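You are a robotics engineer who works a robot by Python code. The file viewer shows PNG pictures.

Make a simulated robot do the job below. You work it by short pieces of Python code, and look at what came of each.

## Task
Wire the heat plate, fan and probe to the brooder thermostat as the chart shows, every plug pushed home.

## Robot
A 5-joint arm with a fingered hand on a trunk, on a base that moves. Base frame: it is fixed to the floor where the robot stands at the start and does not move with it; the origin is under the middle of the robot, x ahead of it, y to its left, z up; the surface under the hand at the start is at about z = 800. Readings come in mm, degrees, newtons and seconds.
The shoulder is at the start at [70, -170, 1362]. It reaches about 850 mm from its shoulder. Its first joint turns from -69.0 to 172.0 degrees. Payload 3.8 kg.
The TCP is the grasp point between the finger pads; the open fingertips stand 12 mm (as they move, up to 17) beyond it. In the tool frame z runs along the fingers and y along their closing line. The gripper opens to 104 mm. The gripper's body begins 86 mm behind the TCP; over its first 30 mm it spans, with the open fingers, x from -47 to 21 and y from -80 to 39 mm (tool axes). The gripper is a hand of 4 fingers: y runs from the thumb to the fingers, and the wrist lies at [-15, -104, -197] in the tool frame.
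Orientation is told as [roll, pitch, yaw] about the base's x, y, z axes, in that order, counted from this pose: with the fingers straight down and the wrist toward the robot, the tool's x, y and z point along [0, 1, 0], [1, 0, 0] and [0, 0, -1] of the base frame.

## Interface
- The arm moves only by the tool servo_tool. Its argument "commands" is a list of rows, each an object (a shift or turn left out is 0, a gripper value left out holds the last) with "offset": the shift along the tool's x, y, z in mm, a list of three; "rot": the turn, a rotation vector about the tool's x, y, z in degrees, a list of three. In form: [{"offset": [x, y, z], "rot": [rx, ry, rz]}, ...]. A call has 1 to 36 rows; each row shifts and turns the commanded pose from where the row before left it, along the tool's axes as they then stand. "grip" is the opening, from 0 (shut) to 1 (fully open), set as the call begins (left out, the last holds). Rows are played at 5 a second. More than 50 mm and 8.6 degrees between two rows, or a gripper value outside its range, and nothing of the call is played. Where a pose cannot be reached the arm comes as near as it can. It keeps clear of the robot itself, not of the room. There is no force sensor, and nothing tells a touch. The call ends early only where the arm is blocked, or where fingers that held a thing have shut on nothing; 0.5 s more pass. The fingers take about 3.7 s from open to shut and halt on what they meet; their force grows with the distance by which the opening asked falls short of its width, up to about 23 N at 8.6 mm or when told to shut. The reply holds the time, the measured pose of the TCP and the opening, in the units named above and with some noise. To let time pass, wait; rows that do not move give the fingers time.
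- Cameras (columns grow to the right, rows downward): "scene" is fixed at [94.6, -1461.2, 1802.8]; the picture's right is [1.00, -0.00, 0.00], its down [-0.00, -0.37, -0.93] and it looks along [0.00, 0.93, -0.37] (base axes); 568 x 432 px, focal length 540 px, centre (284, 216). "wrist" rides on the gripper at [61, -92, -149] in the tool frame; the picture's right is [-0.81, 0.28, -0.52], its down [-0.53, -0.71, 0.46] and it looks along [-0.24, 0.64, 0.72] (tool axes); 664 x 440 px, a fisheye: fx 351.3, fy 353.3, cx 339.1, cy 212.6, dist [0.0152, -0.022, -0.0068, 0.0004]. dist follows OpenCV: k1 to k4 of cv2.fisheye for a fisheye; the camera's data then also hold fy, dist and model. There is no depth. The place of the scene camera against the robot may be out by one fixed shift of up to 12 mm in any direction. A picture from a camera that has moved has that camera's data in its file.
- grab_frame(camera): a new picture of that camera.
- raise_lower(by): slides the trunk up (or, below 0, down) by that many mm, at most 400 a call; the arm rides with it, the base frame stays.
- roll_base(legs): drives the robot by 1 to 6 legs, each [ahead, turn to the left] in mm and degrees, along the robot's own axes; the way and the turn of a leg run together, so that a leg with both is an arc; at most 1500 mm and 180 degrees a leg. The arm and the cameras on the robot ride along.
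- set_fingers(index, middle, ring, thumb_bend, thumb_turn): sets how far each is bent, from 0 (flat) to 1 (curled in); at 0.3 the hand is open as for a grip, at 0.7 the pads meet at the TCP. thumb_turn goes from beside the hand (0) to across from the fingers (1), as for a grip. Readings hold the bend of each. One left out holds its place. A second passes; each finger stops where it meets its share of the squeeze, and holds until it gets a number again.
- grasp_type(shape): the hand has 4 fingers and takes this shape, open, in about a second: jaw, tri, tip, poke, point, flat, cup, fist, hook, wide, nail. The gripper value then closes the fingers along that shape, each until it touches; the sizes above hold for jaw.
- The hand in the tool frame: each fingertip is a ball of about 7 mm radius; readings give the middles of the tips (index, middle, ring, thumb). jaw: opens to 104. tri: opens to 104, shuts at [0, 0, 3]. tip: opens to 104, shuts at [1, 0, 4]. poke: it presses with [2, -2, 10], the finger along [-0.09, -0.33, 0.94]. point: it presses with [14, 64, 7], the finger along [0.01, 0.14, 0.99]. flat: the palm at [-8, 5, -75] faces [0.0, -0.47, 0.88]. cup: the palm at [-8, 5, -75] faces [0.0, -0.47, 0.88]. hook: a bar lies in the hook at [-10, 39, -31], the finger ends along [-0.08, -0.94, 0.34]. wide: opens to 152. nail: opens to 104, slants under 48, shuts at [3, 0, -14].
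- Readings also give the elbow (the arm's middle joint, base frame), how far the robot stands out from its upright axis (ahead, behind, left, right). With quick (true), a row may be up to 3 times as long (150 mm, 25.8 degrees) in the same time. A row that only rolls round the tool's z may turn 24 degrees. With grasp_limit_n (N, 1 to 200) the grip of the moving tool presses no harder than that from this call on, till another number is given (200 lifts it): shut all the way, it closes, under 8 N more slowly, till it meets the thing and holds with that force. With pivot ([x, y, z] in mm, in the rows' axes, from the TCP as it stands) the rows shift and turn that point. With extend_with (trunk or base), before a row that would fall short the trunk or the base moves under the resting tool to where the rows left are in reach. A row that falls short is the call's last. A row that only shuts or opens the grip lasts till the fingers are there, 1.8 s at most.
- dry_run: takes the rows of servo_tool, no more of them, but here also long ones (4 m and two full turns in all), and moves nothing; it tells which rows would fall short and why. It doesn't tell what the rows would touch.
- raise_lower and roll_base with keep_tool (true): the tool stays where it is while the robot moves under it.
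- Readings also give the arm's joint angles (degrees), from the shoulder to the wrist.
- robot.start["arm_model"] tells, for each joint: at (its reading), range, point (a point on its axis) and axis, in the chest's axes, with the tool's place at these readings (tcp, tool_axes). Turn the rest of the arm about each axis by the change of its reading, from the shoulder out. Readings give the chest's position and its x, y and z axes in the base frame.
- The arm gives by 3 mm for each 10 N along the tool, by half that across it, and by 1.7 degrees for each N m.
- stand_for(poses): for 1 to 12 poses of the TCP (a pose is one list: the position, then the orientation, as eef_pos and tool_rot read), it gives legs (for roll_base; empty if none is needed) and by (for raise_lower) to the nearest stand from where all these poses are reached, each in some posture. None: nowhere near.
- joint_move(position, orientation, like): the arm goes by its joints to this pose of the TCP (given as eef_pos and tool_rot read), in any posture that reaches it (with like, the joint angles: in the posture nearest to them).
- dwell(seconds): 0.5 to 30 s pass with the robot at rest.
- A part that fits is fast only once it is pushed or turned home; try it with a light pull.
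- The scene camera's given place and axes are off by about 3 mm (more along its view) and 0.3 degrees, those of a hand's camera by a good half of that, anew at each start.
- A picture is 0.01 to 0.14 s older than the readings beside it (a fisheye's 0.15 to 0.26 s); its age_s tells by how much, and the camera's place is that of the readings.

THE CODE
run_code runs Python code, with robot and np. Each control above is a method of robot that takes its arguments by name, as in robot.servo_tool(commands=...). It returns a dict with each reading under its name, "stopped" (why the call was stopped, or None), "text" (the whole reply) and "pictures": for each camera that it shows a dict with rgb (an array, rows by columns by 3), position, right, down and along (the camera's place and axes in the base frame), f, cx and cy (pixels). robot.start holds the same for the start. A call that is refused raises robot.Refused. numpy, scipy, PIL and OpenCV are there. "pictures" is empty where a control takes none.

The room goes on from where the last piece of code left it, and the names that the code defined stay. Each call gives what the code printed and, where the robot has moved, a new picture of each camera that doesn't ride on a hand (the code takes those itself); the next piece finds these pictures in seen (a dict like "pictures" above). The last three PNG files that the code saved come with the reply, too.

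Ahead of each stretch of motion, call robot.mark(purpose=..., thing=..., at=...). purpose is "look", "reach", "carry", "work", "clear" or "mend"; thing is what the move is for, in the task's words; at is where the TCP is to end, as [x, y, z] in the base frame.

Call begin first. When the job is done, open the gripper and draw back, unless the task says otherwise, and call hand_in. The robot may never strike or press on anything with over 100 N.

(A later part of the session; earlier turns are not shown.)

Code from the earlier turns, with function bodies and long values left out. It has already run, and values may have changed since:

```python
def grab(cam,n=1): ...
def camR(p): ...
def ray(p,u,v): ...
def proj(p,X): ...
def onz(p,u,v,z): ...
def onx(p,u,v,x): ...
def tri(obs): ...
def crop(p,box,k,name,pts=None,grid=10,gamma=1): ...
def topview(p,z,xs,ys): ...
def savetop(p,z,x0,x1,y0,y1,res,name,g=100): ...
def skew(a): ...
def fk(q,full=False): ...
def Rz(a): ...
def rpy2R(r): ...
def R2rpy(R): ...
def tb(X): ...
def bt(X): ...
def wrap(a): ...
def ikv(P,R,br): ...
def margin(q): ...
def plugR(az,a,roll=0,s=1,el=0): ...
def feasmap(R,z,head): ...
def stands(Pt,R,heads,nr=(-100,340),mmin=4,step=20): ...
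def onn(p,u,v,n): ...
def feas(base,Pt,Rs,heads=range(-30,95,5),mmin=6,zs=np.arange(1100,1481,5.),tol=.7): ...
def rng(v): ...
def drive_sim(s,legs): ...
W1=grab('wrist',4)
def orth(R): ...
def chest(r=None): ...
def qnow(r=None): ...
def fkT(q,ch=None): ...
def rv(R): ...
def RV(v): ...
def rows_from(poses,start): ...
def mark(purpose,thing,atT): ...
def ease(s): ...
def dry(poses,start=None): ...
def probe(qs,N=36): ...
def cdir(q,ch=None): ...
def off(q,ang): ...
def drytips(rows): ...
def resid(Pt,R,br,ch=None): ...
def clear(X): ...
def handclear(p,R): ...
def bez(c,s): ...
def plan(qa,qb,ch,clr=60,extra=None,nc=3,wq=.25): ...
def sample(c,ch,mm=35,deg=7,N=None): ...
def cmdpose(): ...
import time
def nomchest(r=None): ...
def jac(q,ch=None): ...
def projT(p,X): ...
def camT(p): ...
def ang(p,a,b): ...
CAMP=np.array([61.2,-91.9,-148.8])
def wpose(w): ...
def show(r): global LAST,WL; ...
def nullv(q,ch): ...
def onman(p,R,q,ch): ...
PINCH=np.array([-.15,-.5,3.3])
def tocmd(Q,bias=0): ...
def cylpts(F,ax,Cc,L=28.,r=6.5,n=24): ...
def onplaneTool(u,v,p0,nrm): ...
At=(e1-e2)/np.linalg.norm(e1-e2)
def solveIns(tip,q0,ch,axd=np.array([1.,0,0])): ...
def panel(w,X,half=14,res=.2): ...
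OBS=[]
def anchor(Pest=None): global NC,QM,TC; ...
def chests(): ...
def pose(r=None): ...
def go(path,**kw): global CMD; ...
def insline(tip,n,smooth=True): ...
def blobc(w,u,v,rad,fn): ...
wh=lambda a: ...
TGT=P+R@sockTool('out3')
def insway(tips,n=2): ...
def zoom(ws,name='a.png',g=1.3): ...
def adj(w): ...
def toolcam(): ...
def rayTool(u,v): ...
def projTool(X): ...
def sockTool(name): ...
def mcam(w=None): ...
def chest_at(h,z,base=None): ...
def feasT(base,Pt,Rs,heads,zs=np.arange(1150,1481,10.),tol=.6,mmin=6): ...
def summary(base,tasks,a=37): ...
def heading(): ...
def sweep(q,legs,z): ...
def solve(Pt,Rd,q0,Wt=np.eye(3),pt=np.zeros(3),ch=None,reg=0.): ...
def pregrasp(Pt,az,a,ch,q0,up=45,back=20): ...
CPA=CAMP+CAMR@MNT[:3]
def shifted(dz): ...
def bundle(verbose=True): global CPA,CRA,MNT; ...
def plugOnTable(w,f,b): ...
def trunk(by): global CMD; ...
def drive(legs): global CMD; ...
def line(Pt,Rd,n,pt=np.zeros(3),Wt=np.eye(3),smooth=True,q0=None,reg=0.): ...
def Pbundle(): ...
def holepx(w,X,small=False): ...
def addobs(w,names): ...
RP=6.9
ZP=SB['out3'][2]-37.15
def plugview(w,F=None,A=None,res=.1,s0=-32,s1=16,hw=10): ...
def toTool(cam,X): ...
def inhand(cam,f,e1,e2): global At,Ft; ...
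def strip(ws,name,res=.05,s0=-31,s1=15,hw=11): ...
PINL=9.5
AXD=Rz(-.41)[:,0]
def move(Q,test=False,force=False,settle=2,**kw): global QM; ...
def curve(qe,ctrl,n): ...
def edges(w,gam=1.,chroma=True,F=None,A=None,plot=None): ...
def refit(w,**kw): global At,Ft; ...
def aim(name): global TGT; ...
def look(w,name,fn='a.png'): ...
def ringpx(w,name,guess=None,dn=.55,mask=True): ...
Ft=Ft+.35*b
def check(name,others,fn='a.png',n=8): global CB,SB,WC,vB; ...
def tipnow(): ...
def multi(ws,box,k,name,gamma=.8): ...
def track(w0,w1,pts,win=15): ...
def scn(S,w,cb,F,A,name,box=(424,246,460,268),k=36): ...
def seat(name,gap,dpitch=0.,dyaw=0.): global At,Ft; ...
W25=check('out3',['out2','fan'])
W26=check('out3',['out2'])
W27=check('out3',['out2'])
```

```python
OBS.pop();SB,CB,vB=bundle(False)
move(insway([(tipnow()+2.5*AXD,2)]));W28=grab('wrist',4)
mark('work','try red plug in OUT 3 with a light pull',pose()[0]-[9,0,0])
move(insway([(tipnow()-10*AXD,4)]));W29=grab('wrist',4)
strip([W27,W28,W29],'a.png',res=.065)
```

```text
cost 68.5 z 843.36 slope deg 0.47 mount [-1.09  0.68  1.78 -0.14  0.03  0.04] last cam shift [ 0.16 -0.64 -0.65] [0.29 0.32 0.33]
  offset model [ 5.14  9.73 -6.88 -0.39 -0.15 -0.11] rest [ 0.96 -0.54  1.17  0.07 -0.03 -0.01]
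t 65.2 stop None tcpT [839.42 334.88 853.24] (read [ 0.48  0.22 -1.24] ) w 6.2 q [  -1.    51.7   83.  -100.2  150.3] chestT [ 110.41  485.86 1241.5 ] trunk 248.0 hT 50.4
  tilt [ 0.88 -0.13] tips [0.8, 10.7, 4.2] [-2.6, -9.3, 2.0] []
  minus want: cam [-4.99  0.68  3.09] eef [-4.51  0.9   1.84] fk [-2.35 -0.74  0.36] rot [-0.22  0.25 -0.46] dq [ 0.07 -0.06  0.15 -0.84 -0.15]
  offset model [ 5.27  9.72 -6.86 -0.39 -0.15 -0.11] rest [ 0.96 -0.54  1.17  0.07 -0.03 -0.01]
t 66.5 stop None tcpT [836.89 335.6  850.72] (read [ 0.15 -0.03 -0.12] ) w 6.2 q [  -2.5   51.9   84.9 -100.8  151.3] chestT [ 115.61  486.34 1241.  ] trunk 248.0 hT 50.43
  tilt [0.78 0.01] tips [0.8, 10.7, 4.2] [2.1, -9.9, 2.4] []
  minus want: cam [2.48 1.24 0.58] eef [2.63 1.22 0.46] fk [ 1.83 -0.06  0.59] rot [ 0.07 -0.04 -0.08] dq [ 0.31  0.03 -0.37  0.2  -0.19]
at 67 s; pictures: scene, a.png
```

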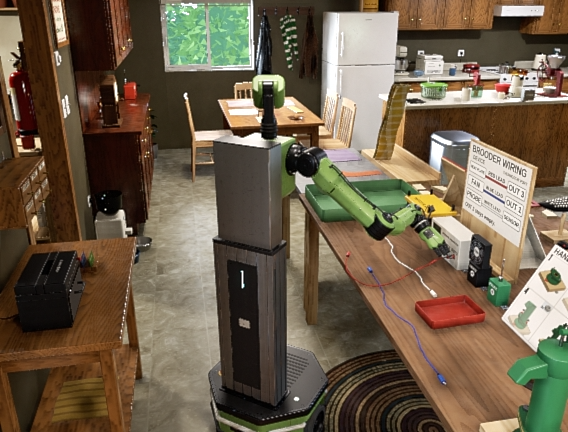

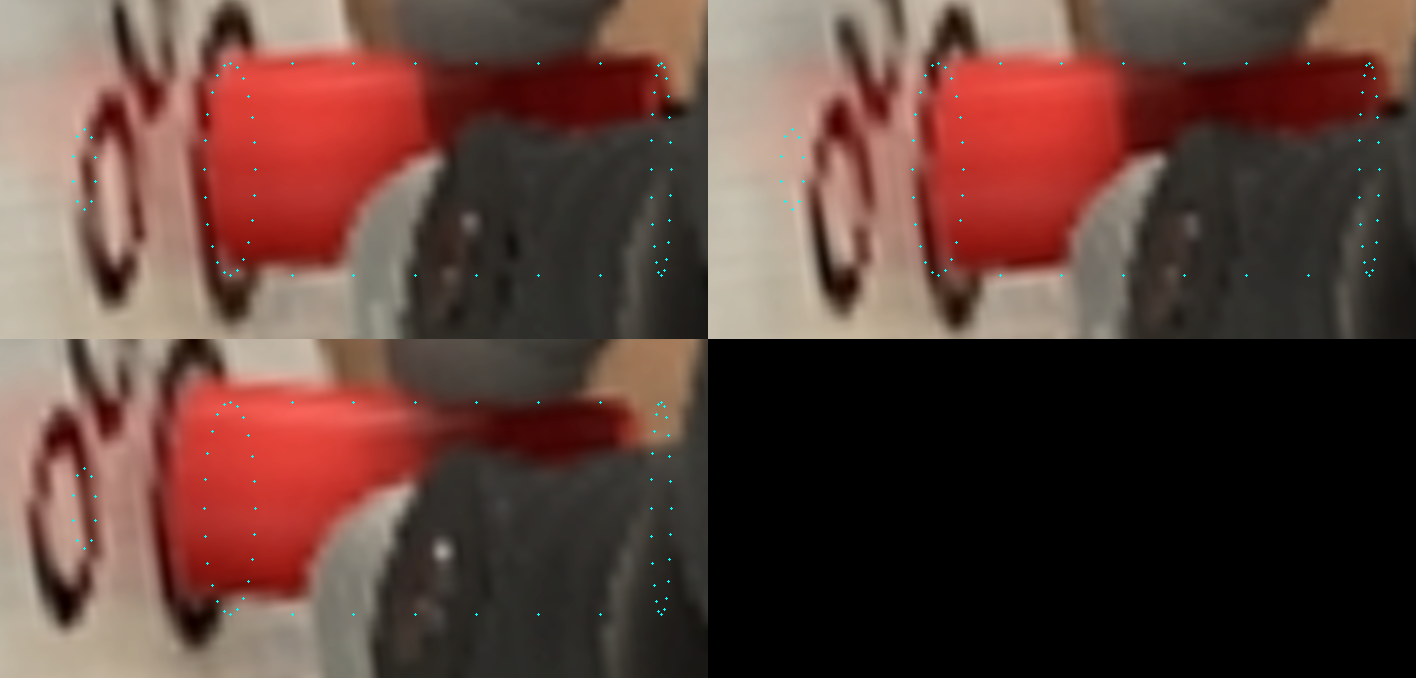

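```python
S29=grab('scene',10);crop(S29,(335,215,465,310),9,'a.png')
def scenePlug(S,u,v,col,rad=5):
    a=S['rgb'].astype(float);yy,xx=np.mgrid[:a.shape[0],:a.shape[1]]
    return tb(onz(S,u,v,ZP))
ZP=806.3
print([tb(onz(S29,u,v,ZP)) for u,v in ((347.8,253.3),(346,257.5))])
ZS=np.arange(1150,1486,5.)
def pickopts(s,Pt,az,a=39,roll=1.,tol=.5):
    f=feasT(s[:2],Pt,[(a,plugR(az,a,roll))],[s[2]],zs=ZS,tol=tol,mmin=8);return f[f[:,7]>-60]
RINS=[(r,plugR(-.45,39,r)) for r in np.arange(-15,50,1.5)]
def insopts(s,name):
    f=feasT(s[:2],SB[name]-[27,0,0],RINS,[s[2]],zs=ZS,tol=.7,mmin=13);return f[f[:,7]>-60]
def here(): return np.r_[NC[0][:2],heading()]
def search(Pt,az,name,ds=(0,-100,100,200,-200,300),turns=range(-70,71,3),a=39,s0=None,top=25):
    s0=here() if s0 is None else s0;z0=NC[0][2]+2.3;out=[]
    for d in ds:
        for tu in turns:
            s=drive_sim(s0,[(d,tu)])
            if s[0]>330: continue
            f=pickopts(s,Pt,az,a)
            if not len(f): continue
            g=insopts(s,name);f=f[abs(f[:,1]-z0).argmin()] if not len(g) else f[(abs(f[:,1]-z0)+abs(f[:,1,None]-g[:,1]).min(1)).argmin()]
            g=g[abs(g[:,1]-f[1]).argmin()] if len(g) else None
            out.append((abs(d)/2+abs(tu)*2+abs(f[1]-z0)/2+(abs(g[1]-f[1]) if g is not None else 400),d,tu,s,f,g))
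    out.sort(key=lambda x:x[0])
    for c_,d,tu,s,f,g in out[:top]: print(d,tu,s.round(0),'pick',f[1:].round(0),'ins',None if g is None else g[1:].round(0))
t0=time.time();search(np.array([476,514,808.5]),60,'heat',ds=(0,100,150,200,250,300,350));print(time.time()-t0)
```

```text
[array([477.77, 518.28, 806.3 ]), array([458.15, 481.29, 806.3 ])]
100 -37 [209. 550.  13.] pick [1275.   39.  -52.  -13.  129.  -28.   43.   10.] ins None
150 -37 [250. 576.  13.] pick [1300.   39.  -58.   -7.  125.  -17.   49.    8.] ins None
0 -46 [125. 498.   4.] pick [1430.   39.  -23.  -15.   84.  -11.   36.    8.] ins None
100 -40 [210. 548.  10.] pick [1380.   39.  -43.  -10.  105.  -12.   45.   13.] ins None
150 -40 [252. 573.  10.] pick [1415.   39.  -45.   -5.   97.   -2.   49.   18.] ins None
200 -40 [294. 597.  10.] pick [1410.   39.  -51.   -3.   97.    4.   52.   15.] ins None
0.186903715133667
at 67 s; pictures: a.png
```

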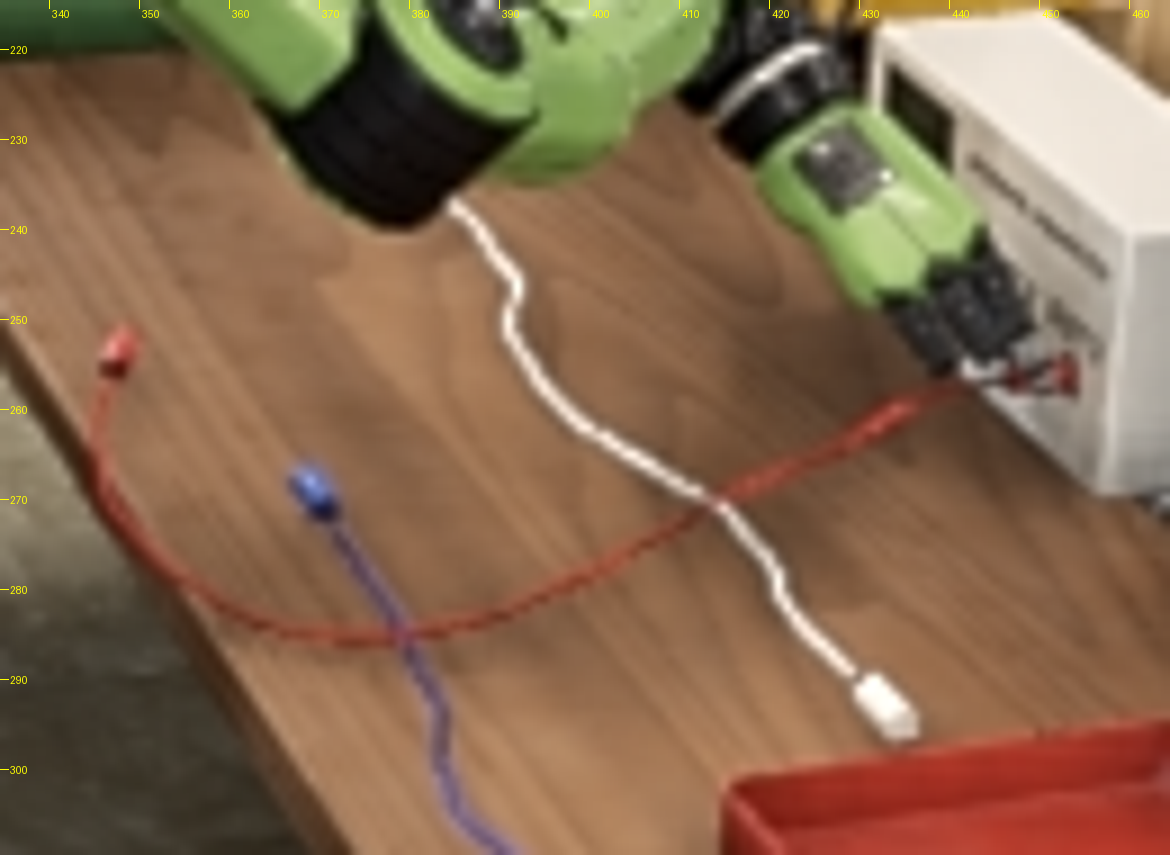

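```python
def gsearch(Pt,az,name,ns=range(-60,331,30),ts=range(300,1150,30),hs=range(-20,91,3),a=39,top=25,s0=None):
    s0=here() if s0 is None else s0;z0=NC[0][2]+2.3;out=[]
    for n_ in ns:
        for t_ in ts:
            for h in hs:
                s=np.array([n_,t_,h],float);f=pickopts(s,Pt,az,a)
                if not len(f): continue
                g=insopts(s,name)
                if not len(g): continue
                f=f[(abs(f[:,1]-z0)/2+abs(f[:,1,None]-g[:,1]).min(1)).argmin()];g=g[abs(g[:,1]-f[1]).argmin()]
                out.append((np.linalg.norm(s[:2]-s0[:2])/2+abs(h-s0[2])*2+abs(f[1]-z0)/2+abs(g[1]-f[1])+5*max(0,15-f[-1]),s,f,g))
    out.sort(key=lambda x:x[0]);print(len(out))
    for c_,s,f,g in out[:top]: print(round(c_),s.round(0),'pick',f[1:].round(0),'ins',g[1:].round(0))
    return out
PL=np.array([476,514,808.5]);o=gsearch(PL,60,'heat')
```

```text
970
221 [ 30. 720.  16.] pick [1245.   39.  -37.   50.  119.  -35.  108.   25.] ins [1215.   50.   55.    4.   34.  -59.  131.   14.]
221 [ 60. 750.  10.] pick [1220.   39.  -40.   58.  123.  -33.  112.   21.] ins [1220.   50.   49.    0.   45.  -64.  128.   23.]
230 [ 60. 780.  10.] pick [1250.   39.  -40.   57.  115.  -25.  111.   26.] ins [1250.   48.   49.    3.   40.  -59.  126.   20.]
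233 [ 90. 780.   7.] pick [1250.   39.  -42.   55.  118.  -25.  107.   24.] ins [1250.   50.   42.   -1.   52.  -64.  125.   22.]
235 [ 30. 750.  13.] pick [1220.   39.  -39.   60.  120.  -33.  116.   24.] ins [1205.   48.   56.    3.   33.  -60.  128.   13.]
250 [ 90. 780.  10.] pick [1295.   39.  -41.   47.  110.  -19.  101.   25.] ins [1295.   48.   41.    2.   45.  -56.  127.   25.]
252 [ 60. 810.   7.] pick [1230.   39.  -41.   65.  115.  -22.  117.   25.] ins [1230.   46.   50.    2.   42.  -62.  123.   22.]
252 [120. 780.   7.] pick [1290.   39.  -43.   47.  113.  -19.   99.   23.] ins [1290.   50.   35.   -1.   56.  -62.  125.   22.]
252 [ 60. 780.   7.] pick [1200.   39.  -42.   68.  123.  -30.  120.   21.] ins [1200.   50.   50.   -0.   46.  -67.  125.   23.]
254 [ 30. 750.  10.] pick [1165.   39.  -40.   75.  128.  -38.  129.   16.] ins [1165.   50.   59.    1.   37.  -65.  127.   17.]
254 [ 90. 750.  13.] pick [1335.   39.  -38.   37.  104.  -17.   93.   28.] ins [1330.   50.   43.    2.   35.  -47.  130.   15.]
254 [ 60. 810.  10.] pick [1270.   39.  -41.   57.  108.  -17.  111.   25.] ins [1270.   45.   49.    4.   35.  -55.  124.   15.]
255 [ 90. 810.   4.] pick [1230.   39.  -42.   64.  117.  -22.  114.   24.] ins [1230.   48.   44.   -1.   53.  -67.  122.   22.]
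258 [ 90. 810.   7.] pick [1270.   39.  -42.   56.  111.  -17.  108.   24.] ins [1270.   46.   42.    2.   49.  -61.  123.   25.]
260 [120. 810.   1.] pick [1230.   39.  -44.   63.  120.  -22.  111.   22.] ins [1230.   50.   39.   -5.   62.  -71.  121.   18.]
263 [ 30. 780.  10.] pick [1205.   39.  -40.   68.  119.  -29.  122.   25.] ins [1190.   48.   57.    3.   34.  -62.  126.   14.]
263 [ 30. 780.  13.] pick [1250.   39.  -39.   59.  112.  -24.  114.   27.] ins [1215.   46.   55.    6.   34.  -60.  126.   14.]
263 [120. 810.   4.] pick [1270.   39.  -43.   54.  113.  -17.  104.   23.] ins [1270.   48.   37.   -2.   58.  -65.  122.   21.]
264 [ 60. 780.  13.] pick [1300.   39.  -39.   48.  106.  -18.  104.   27.] ins [1285.   46.   48.    5.   34.  -53.  127.   14.]
269 [ 90. 840.   4.] pick [1250.   39.  -42.   63.  110.  -15.  113.   24.] ins [1250.   45.   43.    1.   50.  -64.  120.   24.]
271 [120. 780.  10.] pick [1340.   39.  -41.   39.  102.  -11.   93.   25.] ins [1340.   48.   35.    2.   46.  -52.  127.   25.]
272 [ 90. 810.  10.] pick [1310.   39.  -41.   49.  103.  -12.  103.   25.] ins [1310.   45.   41.    4.   42.  -54.  125.   22.]
273 [150. 780.   7.] pick [1330.   39.  -44.   39.  106.  -12.   91.   22.] ins [1330.   50.   30.   -2.   58.  -58.  125.   21.]
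274 [ 60. 750.  13.] pick [1280.   39.  -38.   46.  113.  -26.  102.   28.] ins [1230.   48.   47.    3.   47.  -65.  129.   26.]
276 [ 30. 780.   7.] pick [1160.   39.  -40.   80.  125.  -32.  132.   19.] ins [1160.   48.   61.   -0.   33.  -64.  125.   13.]
at 67 s; pictures: none, as the robot has not moved
```

```python
crop(W1,(65,120,110,170),20,'a.png',grid=5)
Fw,Aw,azw=plugOnTable(CB[0],(83.7,134.8),(88,153.8))
search(Fw-17*Aw+[0,0,2],azw,'sensor',ds=(0,-60,60,120,180,240,300),turns=np.arange(-30,50,1.5))
```

```text
plug mid [686.28 811.82 806.3 ] len 30.8 az 90.1
0 -6.0 [125. 498.  44.] pick [1245.   39.   14.    4.   88.  -51.   59.   27.] ins [1245.   27.   14.   32.   89.  -92.  151.   21.]
0 -7.5 [125. 498.  43.] pick [1240.   39.   15.    3.   87.  -52.   57.   26.] ins [1240.   28.   15.   31.   90.  -91.  150.   22.]
0 -9.0 [125. 498.  41.] pick [1240.   39.   15.    1.   86.  -52.   55.   24.] ins [1240.   30.   16.   29.   89.  -91.  149.   23.]
0 -10.5 [125. 498.  40.] pick [1240.   39.   16.   -1.   85.  -51.   53.   22.] ins [1240.   32.   17.   28.   89.  -90.  148.   24.]
0 -4.5 [125. 498.  46.] pick [1270.   39.   13.    6.   84.  -47.   61.   29.] ins [1270.   27.   12.   33.   87.  -88.  154.   18.]
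0 -1.5 [125. 498.  49.] pick [1290.   39.   11.    9.   82.  -43.   65.   32.] ins [1290.   24.    9.   34.   84.  -86.  156.   16.]
0 -3.0 [125. 498.  47.] pick [1285.   39.   12.    7.   82.  -44.   63.   30.] ins [1285.   26.   10.   33.   84.  -86.  155.   17.]
0 0.0 [125. 498.  50.] pick [1295.   39.   10.   11.   82.  -42.   67.   34.] ins [1290.   22.    8.   36.   84.  -87.  157.   15.]
0 1.5 [125. 498.  52.] pick [1300.   39.    9.   12.   82.  -42.   69.   35.] ins [1295.   21.    6.   37.   84.  -87.  158.   14.]
-60 -3.0 [ 86. 453.  47.] pick [1245.   39.   23.    7.   74.  -47.   62.   30.] ins [1245.   30.   21.   32.   78.  -86.  151.   21.]
-60 -4.5 [ 85. 454.  46.] pick [1240.   39.   24.    5.   74.  -48.   60.   28.] ins [1240.   32.   23.   31.   78.  -86.  150.   22.]
0 -12.0 [125. 498.  38.] pick [1275.   39.   17.   -3.   77.  -44.   52.   20.] ins [1275.   34.   17.   25.   83.  -82.  149.   23.]
-60 -6.0 [ 85. 454.  44.] pick [1240.   39.   25.    3.   72.  -47.   58.   26.] ins [1240.   33.   24.   29.   77.  -85.  150.   22.]
-60 -1.5 [ 86. 453.  49.] pick [1265.   39.   22.    8.   71.  -43.   63.   31.] ins [1265.   28.   20.   32.   75.  -84.  153.   19.]
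-60 -7.5 [ 84. 455.  43.] pick [1240.   39.   25.    2.   71.  -46.   56.   25.] ins [1240.   34.   25.   28.   77.  -84.  149.   23.]
-60 0.0 [ 87. 452.  50.] pick [1280.   39.   21.    9.   69.  -41.   65.   32.] ins [1280.   28.   18.   33.   74.  -82.  155.   17.]
0 3.0 [125. 498.  53.] pick [1300.   39.    8.   14.   83.  -42.   72.   37.] ins [1285.   18.    6.   39.   85.  -90.  158.   14.]
60 -10.5 [167. 541.  40.] pick [1245.   39.    6.   -0.   98.  -54.   54.   23.] ins [1245.   27.    8.   32.  100.  -94.  151.   21.]
60 -12.0 [168. 540.  38.] pick [1240.   39.    7.   -2.   98.  -55.   51.   21.] ins [1240.   28.    9.   30.  100.  -94.  150.   21.]
-60 1.5 [ 88. 452.  52.] pick [1285.   39.   20.   11.   69.  -40.   67.   34.] ins [1285.   27.   17.   34.   73.  -82.  156.   16.]
60 -9.0 [167. 541.  41.] pick [1260.   39.    5.    2.   96.  -51.   56.   25.] ins [1260.   26.    6.   32.   98.  -92.  152.   20.]
60 -13.5 [169. 540.  37.] pick [1240.   39.    7.   -4.   97.  -55.   49.   19.] ins [1240.   30.   10.   29.  100.  -93.  148.   22.]
0 -13.5 [125. 498.  37.] pick [1305.   39.   18.   -4.   69.  -37.   50.   19.] ins [1305.   38.   17.   23.   78.  -75.  149.   23.]
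-60 3.0 [ 88. 451.  53.] pick [1295.   39.   19.   12.   68.  -38.   69.   35.] ins [1295.   26.   16.   35.   72.  -81.  157.   15.]
60 -3.0 [165. 543.  47.] pick [1295.   39.    1.    9.   93.  -45.   65.   32.] ins [1295.   21.   -0.   37.   94.  -89.  159.   13.]
at 67 s; pictures: a.png
```

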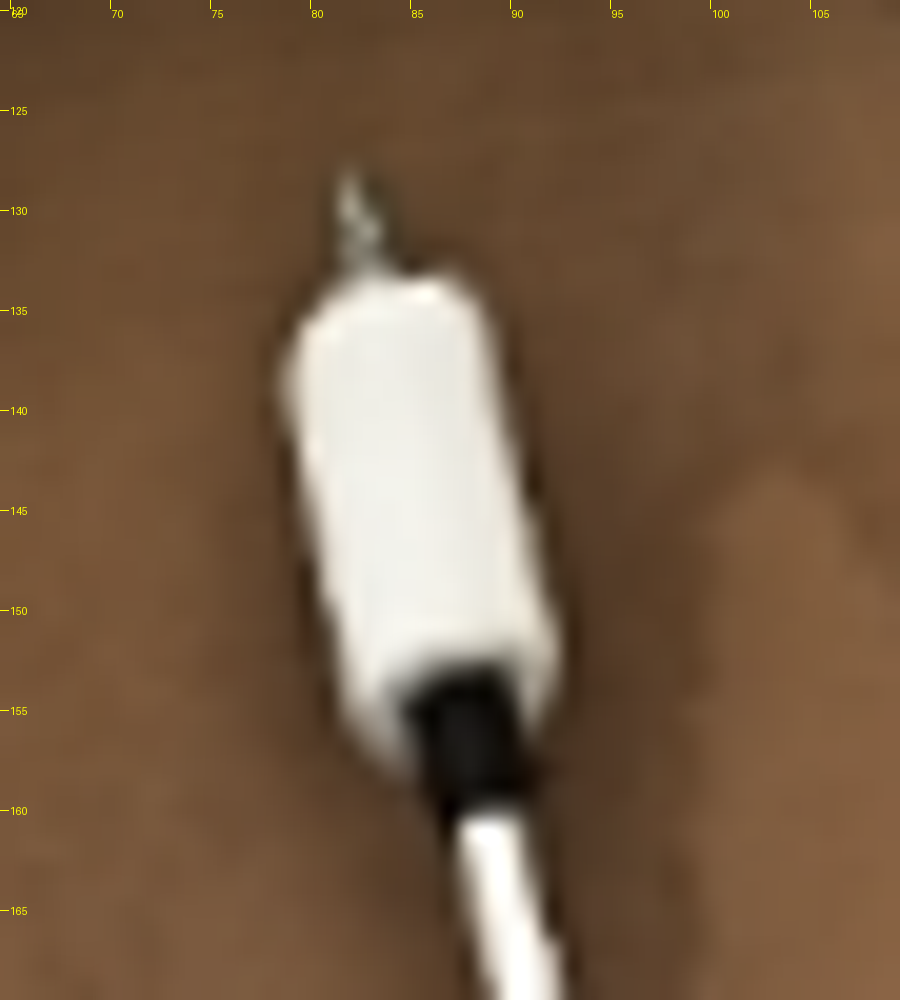

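```python
def release(what,d=(-22,4,38),grip=.25):
    P,R=pose();mark('clear',what,P+d)
    return move([QM]+line(P+d,R,4,reg=.6),grip=grip,settle=0)
def reach(Pt,az,a=39,roll=1.,q0=None,up=22,back=4,grip=.25,clr=50,test=False):
    if q0 is None:
        f=feasT(here()[:2],Pt+[0,0,2],[(a,plugR(az,a,roll))],[here()[2]],zs=np.array([NC[0][2]+2.3]),tol=8,mmin=2);f=f[f[:,7]>-60];q0=f[0,3:8]
    qg,_,_,ep,er=solve(Pt+[0,0,2],plugR(az,a,roll),np.array(q0,float),pt=PINCH,ch=TC);print('grasp q',qg,'rot err',er)
    qb=solve(Pt+[0,0,up]-back*Rz(az)[:,0],plugR(az,a,roll),qg,pt=PINCH,ch=TC,reg=.5)[0]
    c=plan(QM,qb,TC,clr=clr);Q=sample(c,TC);print(np.array([[*fkT(q,TC)[0],handclear(*fkT(q,TC)).min()] for q in Q[::2]]).round(0).tolist())
    return move(Q,grip=grip,test=test)
release('red plug in OUT 3')
W30=WL
Pw=Fw-17*Aw;mark('reach','white lead, left plug',Pw)
trunk(50)
reach(Pw,azw,up=30)
W31=WL;crop(W30,(0,0,664,440),2,'b.png',grid=50)
w=mcam();crop(W31,(235,225,385,355),7,'a.png',pts=projT(w,cylpts(Fw,Aw,camT(w)[0],r=RP)))
```

```text
end q [  -4.68   54.31   94.   -111.28  152.13] pos err [ 0.  0. -0.] rot err [-3.5  -0.61 -1.47]
  offset model [ 4.76  9.74 -6.92 -0.38 -0.16 -0.1 ] rest [ 0.96 -0.54  1.17  0.07 -0.03 -0.01]
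t 68.8 stop None tcpT [813.56 340.01 889.01] (read [-0.22 -0.06  0.59] ) w 27.1 q [  -4.3   54.2   93.7 -111.3  152. ] chestT [ 115.39  486.29 1241.  ] trunk 248.0 hT 50.41
  tilt [ 0.78 -0.  ] tips [-0.3, 21.6, 4.0] [1.3, -21.2, 2.9] []
  minus want: cam [1.14 1.65 0.87] eef [0.93 1.59 1.46] fk [0.9  0.52 0.11] rot [ 0.13  0.02 -0.16] dq [ 0.39 -0.11 -0.3  -0.02 -0.14]
t 70.0 stop None tcpT [813.78 338.8  937.94] (read [0.97 0.05 0.46] ) w 27.1 q [  -4.3   54.2   93.5 -111.1  152. ] chestT [ 113.55  485.74 1292.  ] trunk 198.0 hT 50.4
grasp q [  9.35  10.44  82.87 -42.99  67.24] rot err [-0.11 -0.19 -0.25]
[[811.0, 348.0, 932.0, 32.0], [794.0, 396.0, 905.0, 49.0], [782.0, 461.0, 880.0, 61.0], [782.0, 529.0, 867.0, 52.0], [786.0, 599.0, 865.0, 50.0], [775.0, 668.0, 870.0, 51.0], [750.0, 727.0, 875.0, 59.0], [720.0, 773.0, 875.0, 57.0], [695.0, 799.0, 858.0, 41.0], [687.0, 803.0, 839.0, 24.0]]
  offset model [ 4.6  11.21 -6.58 -0.38 -0.14 -0.12] rest [-0.97 -0.96  1.57  0.05 -0.11  0.22]
t 74.2 stop None tcpT [685.29 802.01 837.72] (read [-0.17 -0.11  0.28] ) w 27.1 q [  8.1  11.5  89.2 -46.7  67.8] chestT [ 113.2   486.01 1291.9 ] trunk 198.0 hT 50.41
  tilt [ 0.78 -0.02] tips [-0.3, 21.6, 4.0] [1.3, -21.2, 2.9] []
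  minus want: cam [-1.48 -0.82 -1.22] eef [-1.64 -0.93 -0.94] fk [ 0.14 -0.54  0.35] rot [-0.06 -0.26  0.08] dq [-0.08  0.07  0.12  0.04 -0.15]
at 74 s; pictures: scene, b.png, a.png
```

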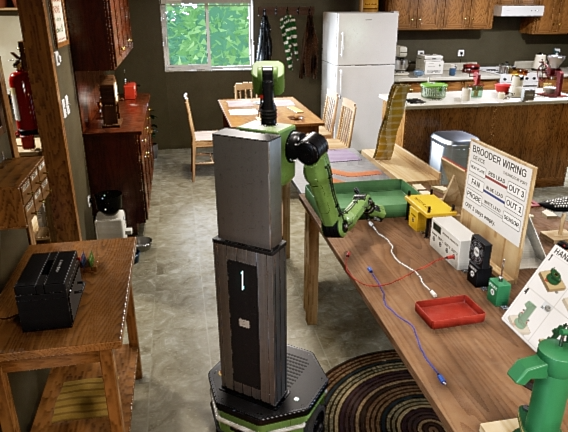

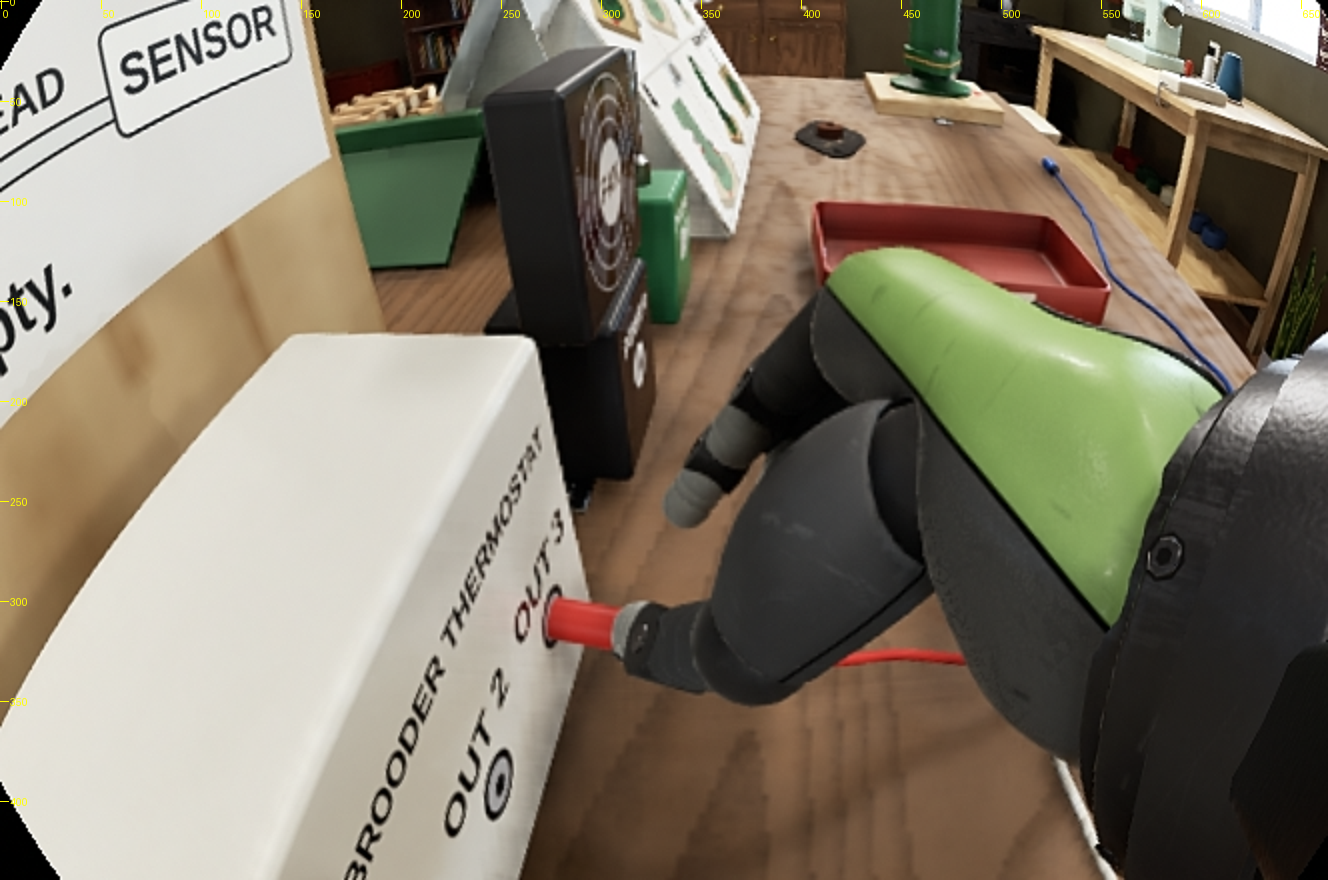

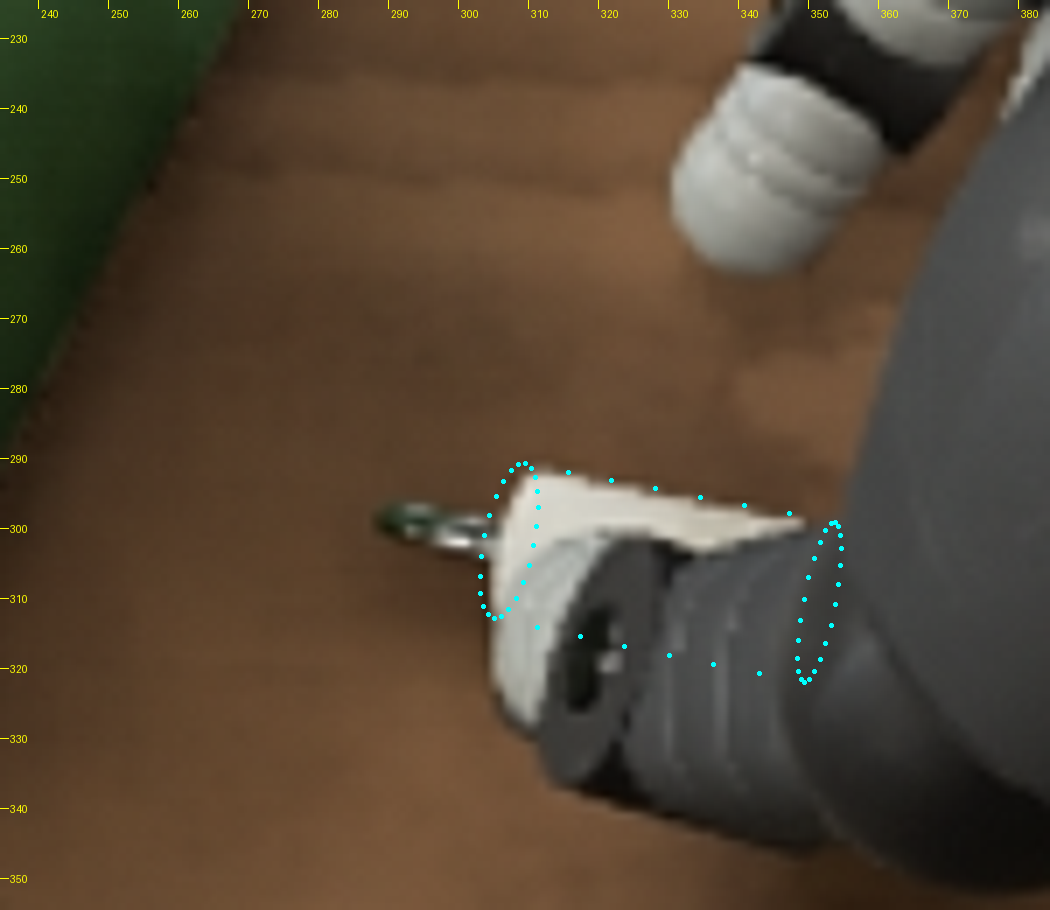

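```python
def reanchor(k=.7):
    P=pose()[0];anchor(P+k*((wpose(WL)[0]+tb(LAST['eef_pos']))/2-P))
reanchor()
Fw=tb(onz(mcam(),308.3,302.2,ZP));print(Fw);Pw=Fw-16.5*Aw
move(line(np.r_[Pw[:2],808.],plugR(azw,39,1.5),5,pt=PINCH))
W32=grab('wrist',6);w=adj(W32)
crop(W32,(270,225,385,335),9,'a.png',pts=projT(mcam(),cylpts(Fw,Aw,camT(w)[0],r=RP)))
```

```text
[684.63 824.27 806.3 ]
  end q [  9.33  10.57  83.29 -43.72  67.59] pos err [-0.  0. -0.] rot err [-0.23 -0.41 -0.54]
  offset model [-0.22  0.18 -0.06 -0.01 -0.01 -0.01] rest [ 0.92  0.72  0.76  0.06  0.25 -0.08]
t 75.7 stop None tcpT [684.44 805.46 811.87] (read [1.72 0.62 0.53] ) w 27.1 q [  9.4  10.5  83.4 -43.9  67.5] chestT [ 113.1   486.03 1291.9 ] trunk 198.0 hT 50.4
  tilt [ 0.79 -0.02] tips [-0.3, 21.6, 4.0] [1.3, -21.2, 2.9] []
  minus want: cam [-0.76 -0.35  1.22] eef [0.97 0.27 1.74] fk [-0.29  0.75  0.83] rot [-0.01 -0.02  0.02] dq [ 0.07 -0.07  0.11 -0.18 -0.09]
at 76 s; pictures: scene, a.png
```

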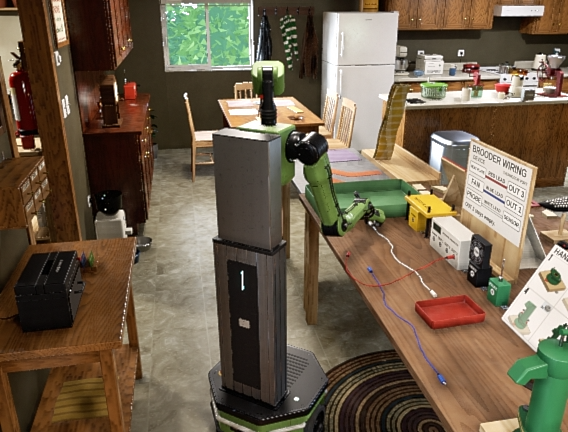

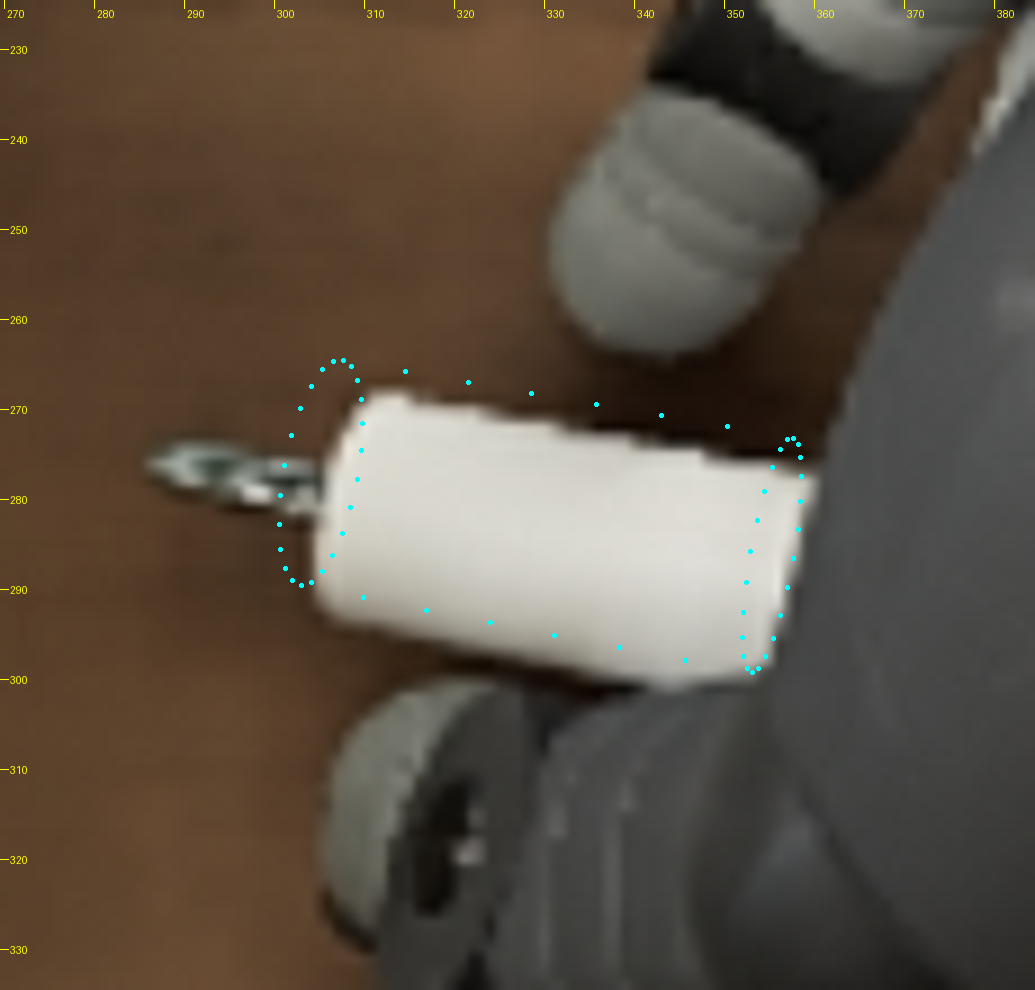

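```python
P,R=pose()
move(line(P+[-.3,-1.2,-1.8],R,1)+[None][:0],grip=0,settle=6)
W33=grab('wrist',8);print(LAST['bend'])
crop(W33,(275,240,370,320),12,'a.png',grid=5)
```

```text
end q [  9.15  10.62  83.16 -43.4   67.64] pos err [-0.  0. -0.] rot err [-0.01 -0.01 -0.01]
  offset model [-0.22  0.19 -0.05 -0.01 -0.01 -0.01] rest [ 0.91  0.71  0.75  0.06  0.25 -0.08]
t 77.6 stop None tcpT [684.21 805.17 812.12] (read [-0.48  1.5  -1.12] ) w 6.0 q [  9.4  10.6  83.3 -43.7  67.6] chestT [ 112.49  485.03 1291.5 ] trunk 198.0 hT 50.4
  tilt [ 0.81 -0.02] tips [0.6, 8.0, 4.2] [-0.1, -13.1, 2.3] []
  minus want: cam [-0.68  0.56  3.26] eef [-1.17  2.06  2.14] fk [0.96 1.48 2.6 ] rot [ 0.05 -0.01 -0.01] dq [ 0.25 -0.02  0.14 -0.3  -0.04]
[0.68, 0.98, 1.0, 0.66, 1.0]
at 78 s; pictures: scene, a.png
```

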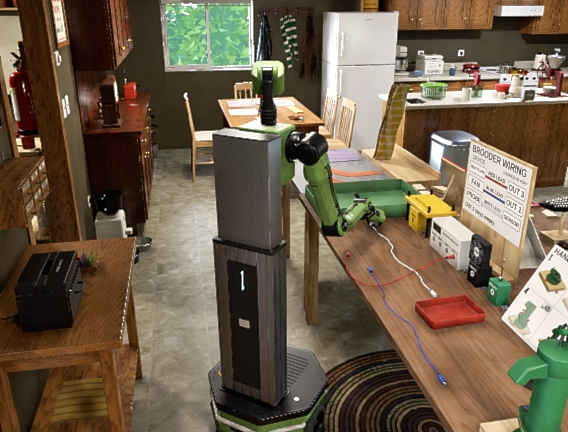

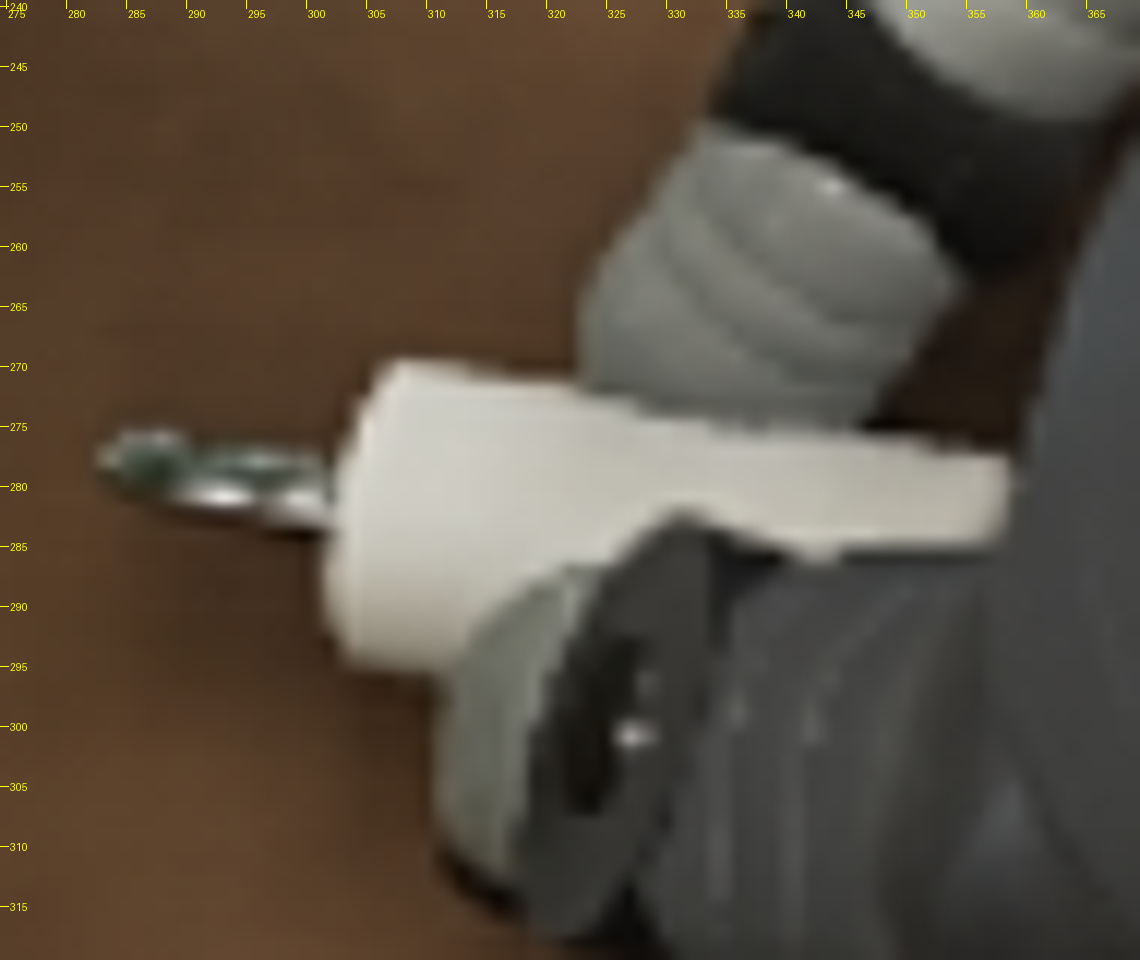

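```python
def avgcam(w):
    p=dict(w);P,R=wpose(w);p['position']=bt((P+tb(LAST['eef_pos']))/2+R@CAMP);return adj(p)
PINL=14.;PINR=1.75
inhand(avgcam(W33),(305.8,282.1),(308,269.2),(357,277.2))
Ft=Ft+1.0*(Ft-CPA)/np.linalg.norm(Ft-CPA)
refit(W33,chroma=False);edges(W33,chroma=False)
def carry(name,q0,what,dist=25,top=900,dev=40,test=False):
    qb,ro,cst=solveIns(SB[name]-dist*AXD,q0,TC);print('pre',qb,ro,cst,'home',solveIns(SB[name]+(PINL+6)*AXD,qb,TC)[:2])
    pa=pose()[0];pb=fkT(qb,TC)[0];dd=(pb-pa)[:2]/np.linalg.norm((pb-pa)[:2])
    c=plan(QM,qb,TC,clr=50,extra=lambda s,p,R:[max(0,pa[2]+(pb[2]-pa[2])*s+(top-830)*np.sin(np.pi*s**.75)-p[2])/8,max(0,abs((p-pa)[:2]@[dd[1],-dd[0]])-dev)/15]);Q=sample(c,TC,mm=30)
    print(np.array([[*fkT(q,TC)[0],handclear(*fkT(q,TC)).min(),clear(fkT(q,TC)[0]+fkT(q,TC)[1]@(Ft+PINL*At))[0]] for q in Q[::2]]).round(0).tolist())
    if not test: mark('carry',what,pb)
    return move(Q,test=test)
AXD=Rz(-.45)[:,0]
carry('sensor',[8,36,84,-87,157],'white lead to SENSOR',test=True)
```

```text
Ft [10.28 -3.12 15.09] At [77.88 -2.29 62.69] az 90.8 nearest to pinch [-1.85 -2.76  5.33] front ahead 15.6
vc -0.20 r 6.74 rear top-front top -0.00 | s0 -0.11 slope 1.0 angle 16.9 model 18.2 apex -0.26 rms 0.13
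vc -0.07 r 6.67 rear top-front top 0.02 | s0 0.19 slope 1.5 angle 16.4 model 18.1 apex -0.00 rms 0.13
pre [  3.89  36.01  90.57 -91.33 159.65] 22.08974885294017 2.2946644213543878e-26 home (array([ 10.96,  36.41,  79.37, -85.96, 155.36]), np.float64(21.88383122326623))
[[690.0, 803.0, 817.0, 2.0, 12.0], [714.0, 782.0, 855.0, 35.0, 51.0], [742.0, 739.0, 885.0, 63.0, 83.0], [766.0, 688.0, 895.0, 57.0, 78.0], [781.0, 652.0, 892.0, 51.0, 57.0], [788.0, 622.0, 888.0, 54.0, 44.0], [791.0, 592.0, 882.0, 52.0, 37.0], [791.0, 557.0, 874.0, 52.0, 39.0], [799.0, 516.0, 854.0, 30.0, 26.0]]
  offset model [-0.21  0.18 -0.05 -0.01 -0.01 -0.01] rest [ 0.91  0.71  0.75  0.06  0.25 -0.08]
DRY: every row is in reach
at 78 s; pictures: scene
```

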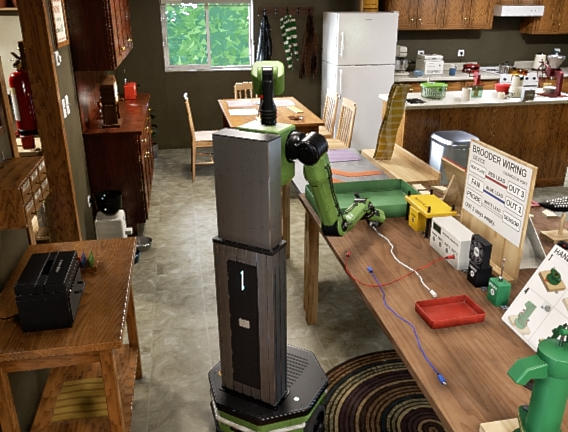

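```python
def carry(name,q0,what,dist=25,top=900,dev=40,test=False,lift=True,qb=None):
    if qb is None:
        qb,ro,cst=solveIns(SB[name]-dist*AXD,q0,TC);print('pre',qb,ro,cst,'home',solveIns(SB[name]+(PINL+6)*AXD,qb,TC)[:2])
    P,R=pose();Q0_=[solve(P+[0,0,h],R,QM,ch=TC,reg=.5)[0] for h in (5,13)] if lift else [QM]
    pa=fkT(Q0_[-1],TC)[0];pb=fkT(qb,TC)[0];dd=(pb-pa)[:2]/np.linalg.norm((pb-pa)[:2])
    c=plan(Q0_[-1],qb,TC,clr=50,extra=lambda s,p,R:[max(0,pa[2]+(pb[2]-pa[2])*s+(top-max(835,(pa[2]+pb[2])/2))*np.sin(np.pi*s**.75)-p[2])/8,max(0,abs((p-pa)[:2]@[dd[1],-dd[0]])-dev)/15]);Q=(Q0_ if lift else [])+list(sample(c,TC,mm=30))
    print(np.array([[*fkT(q,TC)[0],handclear(*fkT(q,TC)).min(),clear(fkT(q,TC)[0]+fkT(q,TC)[1]@(Ft+PINL*At))[0]] for q in Q[::2]]).round(0).tolist())
    if not test: mark('carry',what,pb)
    return move(Q,test=test)
carry('sensor',[8,36,84,-87,157],'white lead to SENSOR',top=905)
W34=grab('wrist',8);crop(W34,(0,0,664,440),2,'a.png',grid=50);strip([W33,W34],'b.png',res=.07,s1=18);edges(W34,chroma=False)
S34=grab('scene',12);crop(S34,(335,210,475,310),9,'c.png')
```

```text
pre [  3.89  36.01  90.57 -91.33 159.65] 22.08974885294017 2.2946644213543878e-26 home (array([ 10.96,  36.41,  79.37, -85.96, 155.36]), np.float64(21.88383122326623))
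[[685.0, 805.0, 814.0, -1.0, 8.0], [689.0, 801.0, 830.0, 15.0, 24.0], [710.0, 780.0, 866.0, 48.0, 62.0], [737.0, 742.0, 894.0, 72.0, 91.0], [758.0, 700.0, 902.0, 66.0, 84.0], [770.0, 657.0, 902.0, 63.0, 66.0], [777.0, 614.0, 897.0, 66.0, 55.0], [782.0, 572.0, 887.0, 63.0, 46.0], [793.0, 529.0, 865.0, 41.0, 32.0], [802.0, 508.0, 848.0, 24.0, 23.0]]
  offset model [-0.21  0.18 -0.05 -0.01 -0.01 -0.01] rest [ 0.91  0.71  0.75  0.06  0.25 -0.08]
t 79.0 stop stopped in row 6: the held thing left the tool; the commanded pose is now the measured one tcpT [712.58 773.93 874.39] (read [ 0.5   0.71 -2.09] ) w 0.0 q [  8.1  16.4  94.8 -54.8  81.1] chestT [ 113.45  486.78 1291.4 ] trunk 198.0 hT 50.4
  tilt [0.79 0.01] tips [3.5, 3.7, 4.3] [-0.3, -6.6, 3.4] ['stopped in row 6: the held thing left the tool; the commanded pose is now the measured one']
  minus want: cam [-89.07 265.89  26.22] eef [-88.57 266.6   24.13] fk [-89.35 266.76  23.46] rot [-12.44 -16.09  79.94] dq [  4.21 -19.61   4.23  36.53 -78.55]
vc 0.90 r 6.56 rear top-front top -2.27 | s0 0.73 slope -3.4 angle 11.4 model 18.1 apex -0.05 rms 0.90
at 79 s; pictures: scene, a.png, b.png, c.png
```

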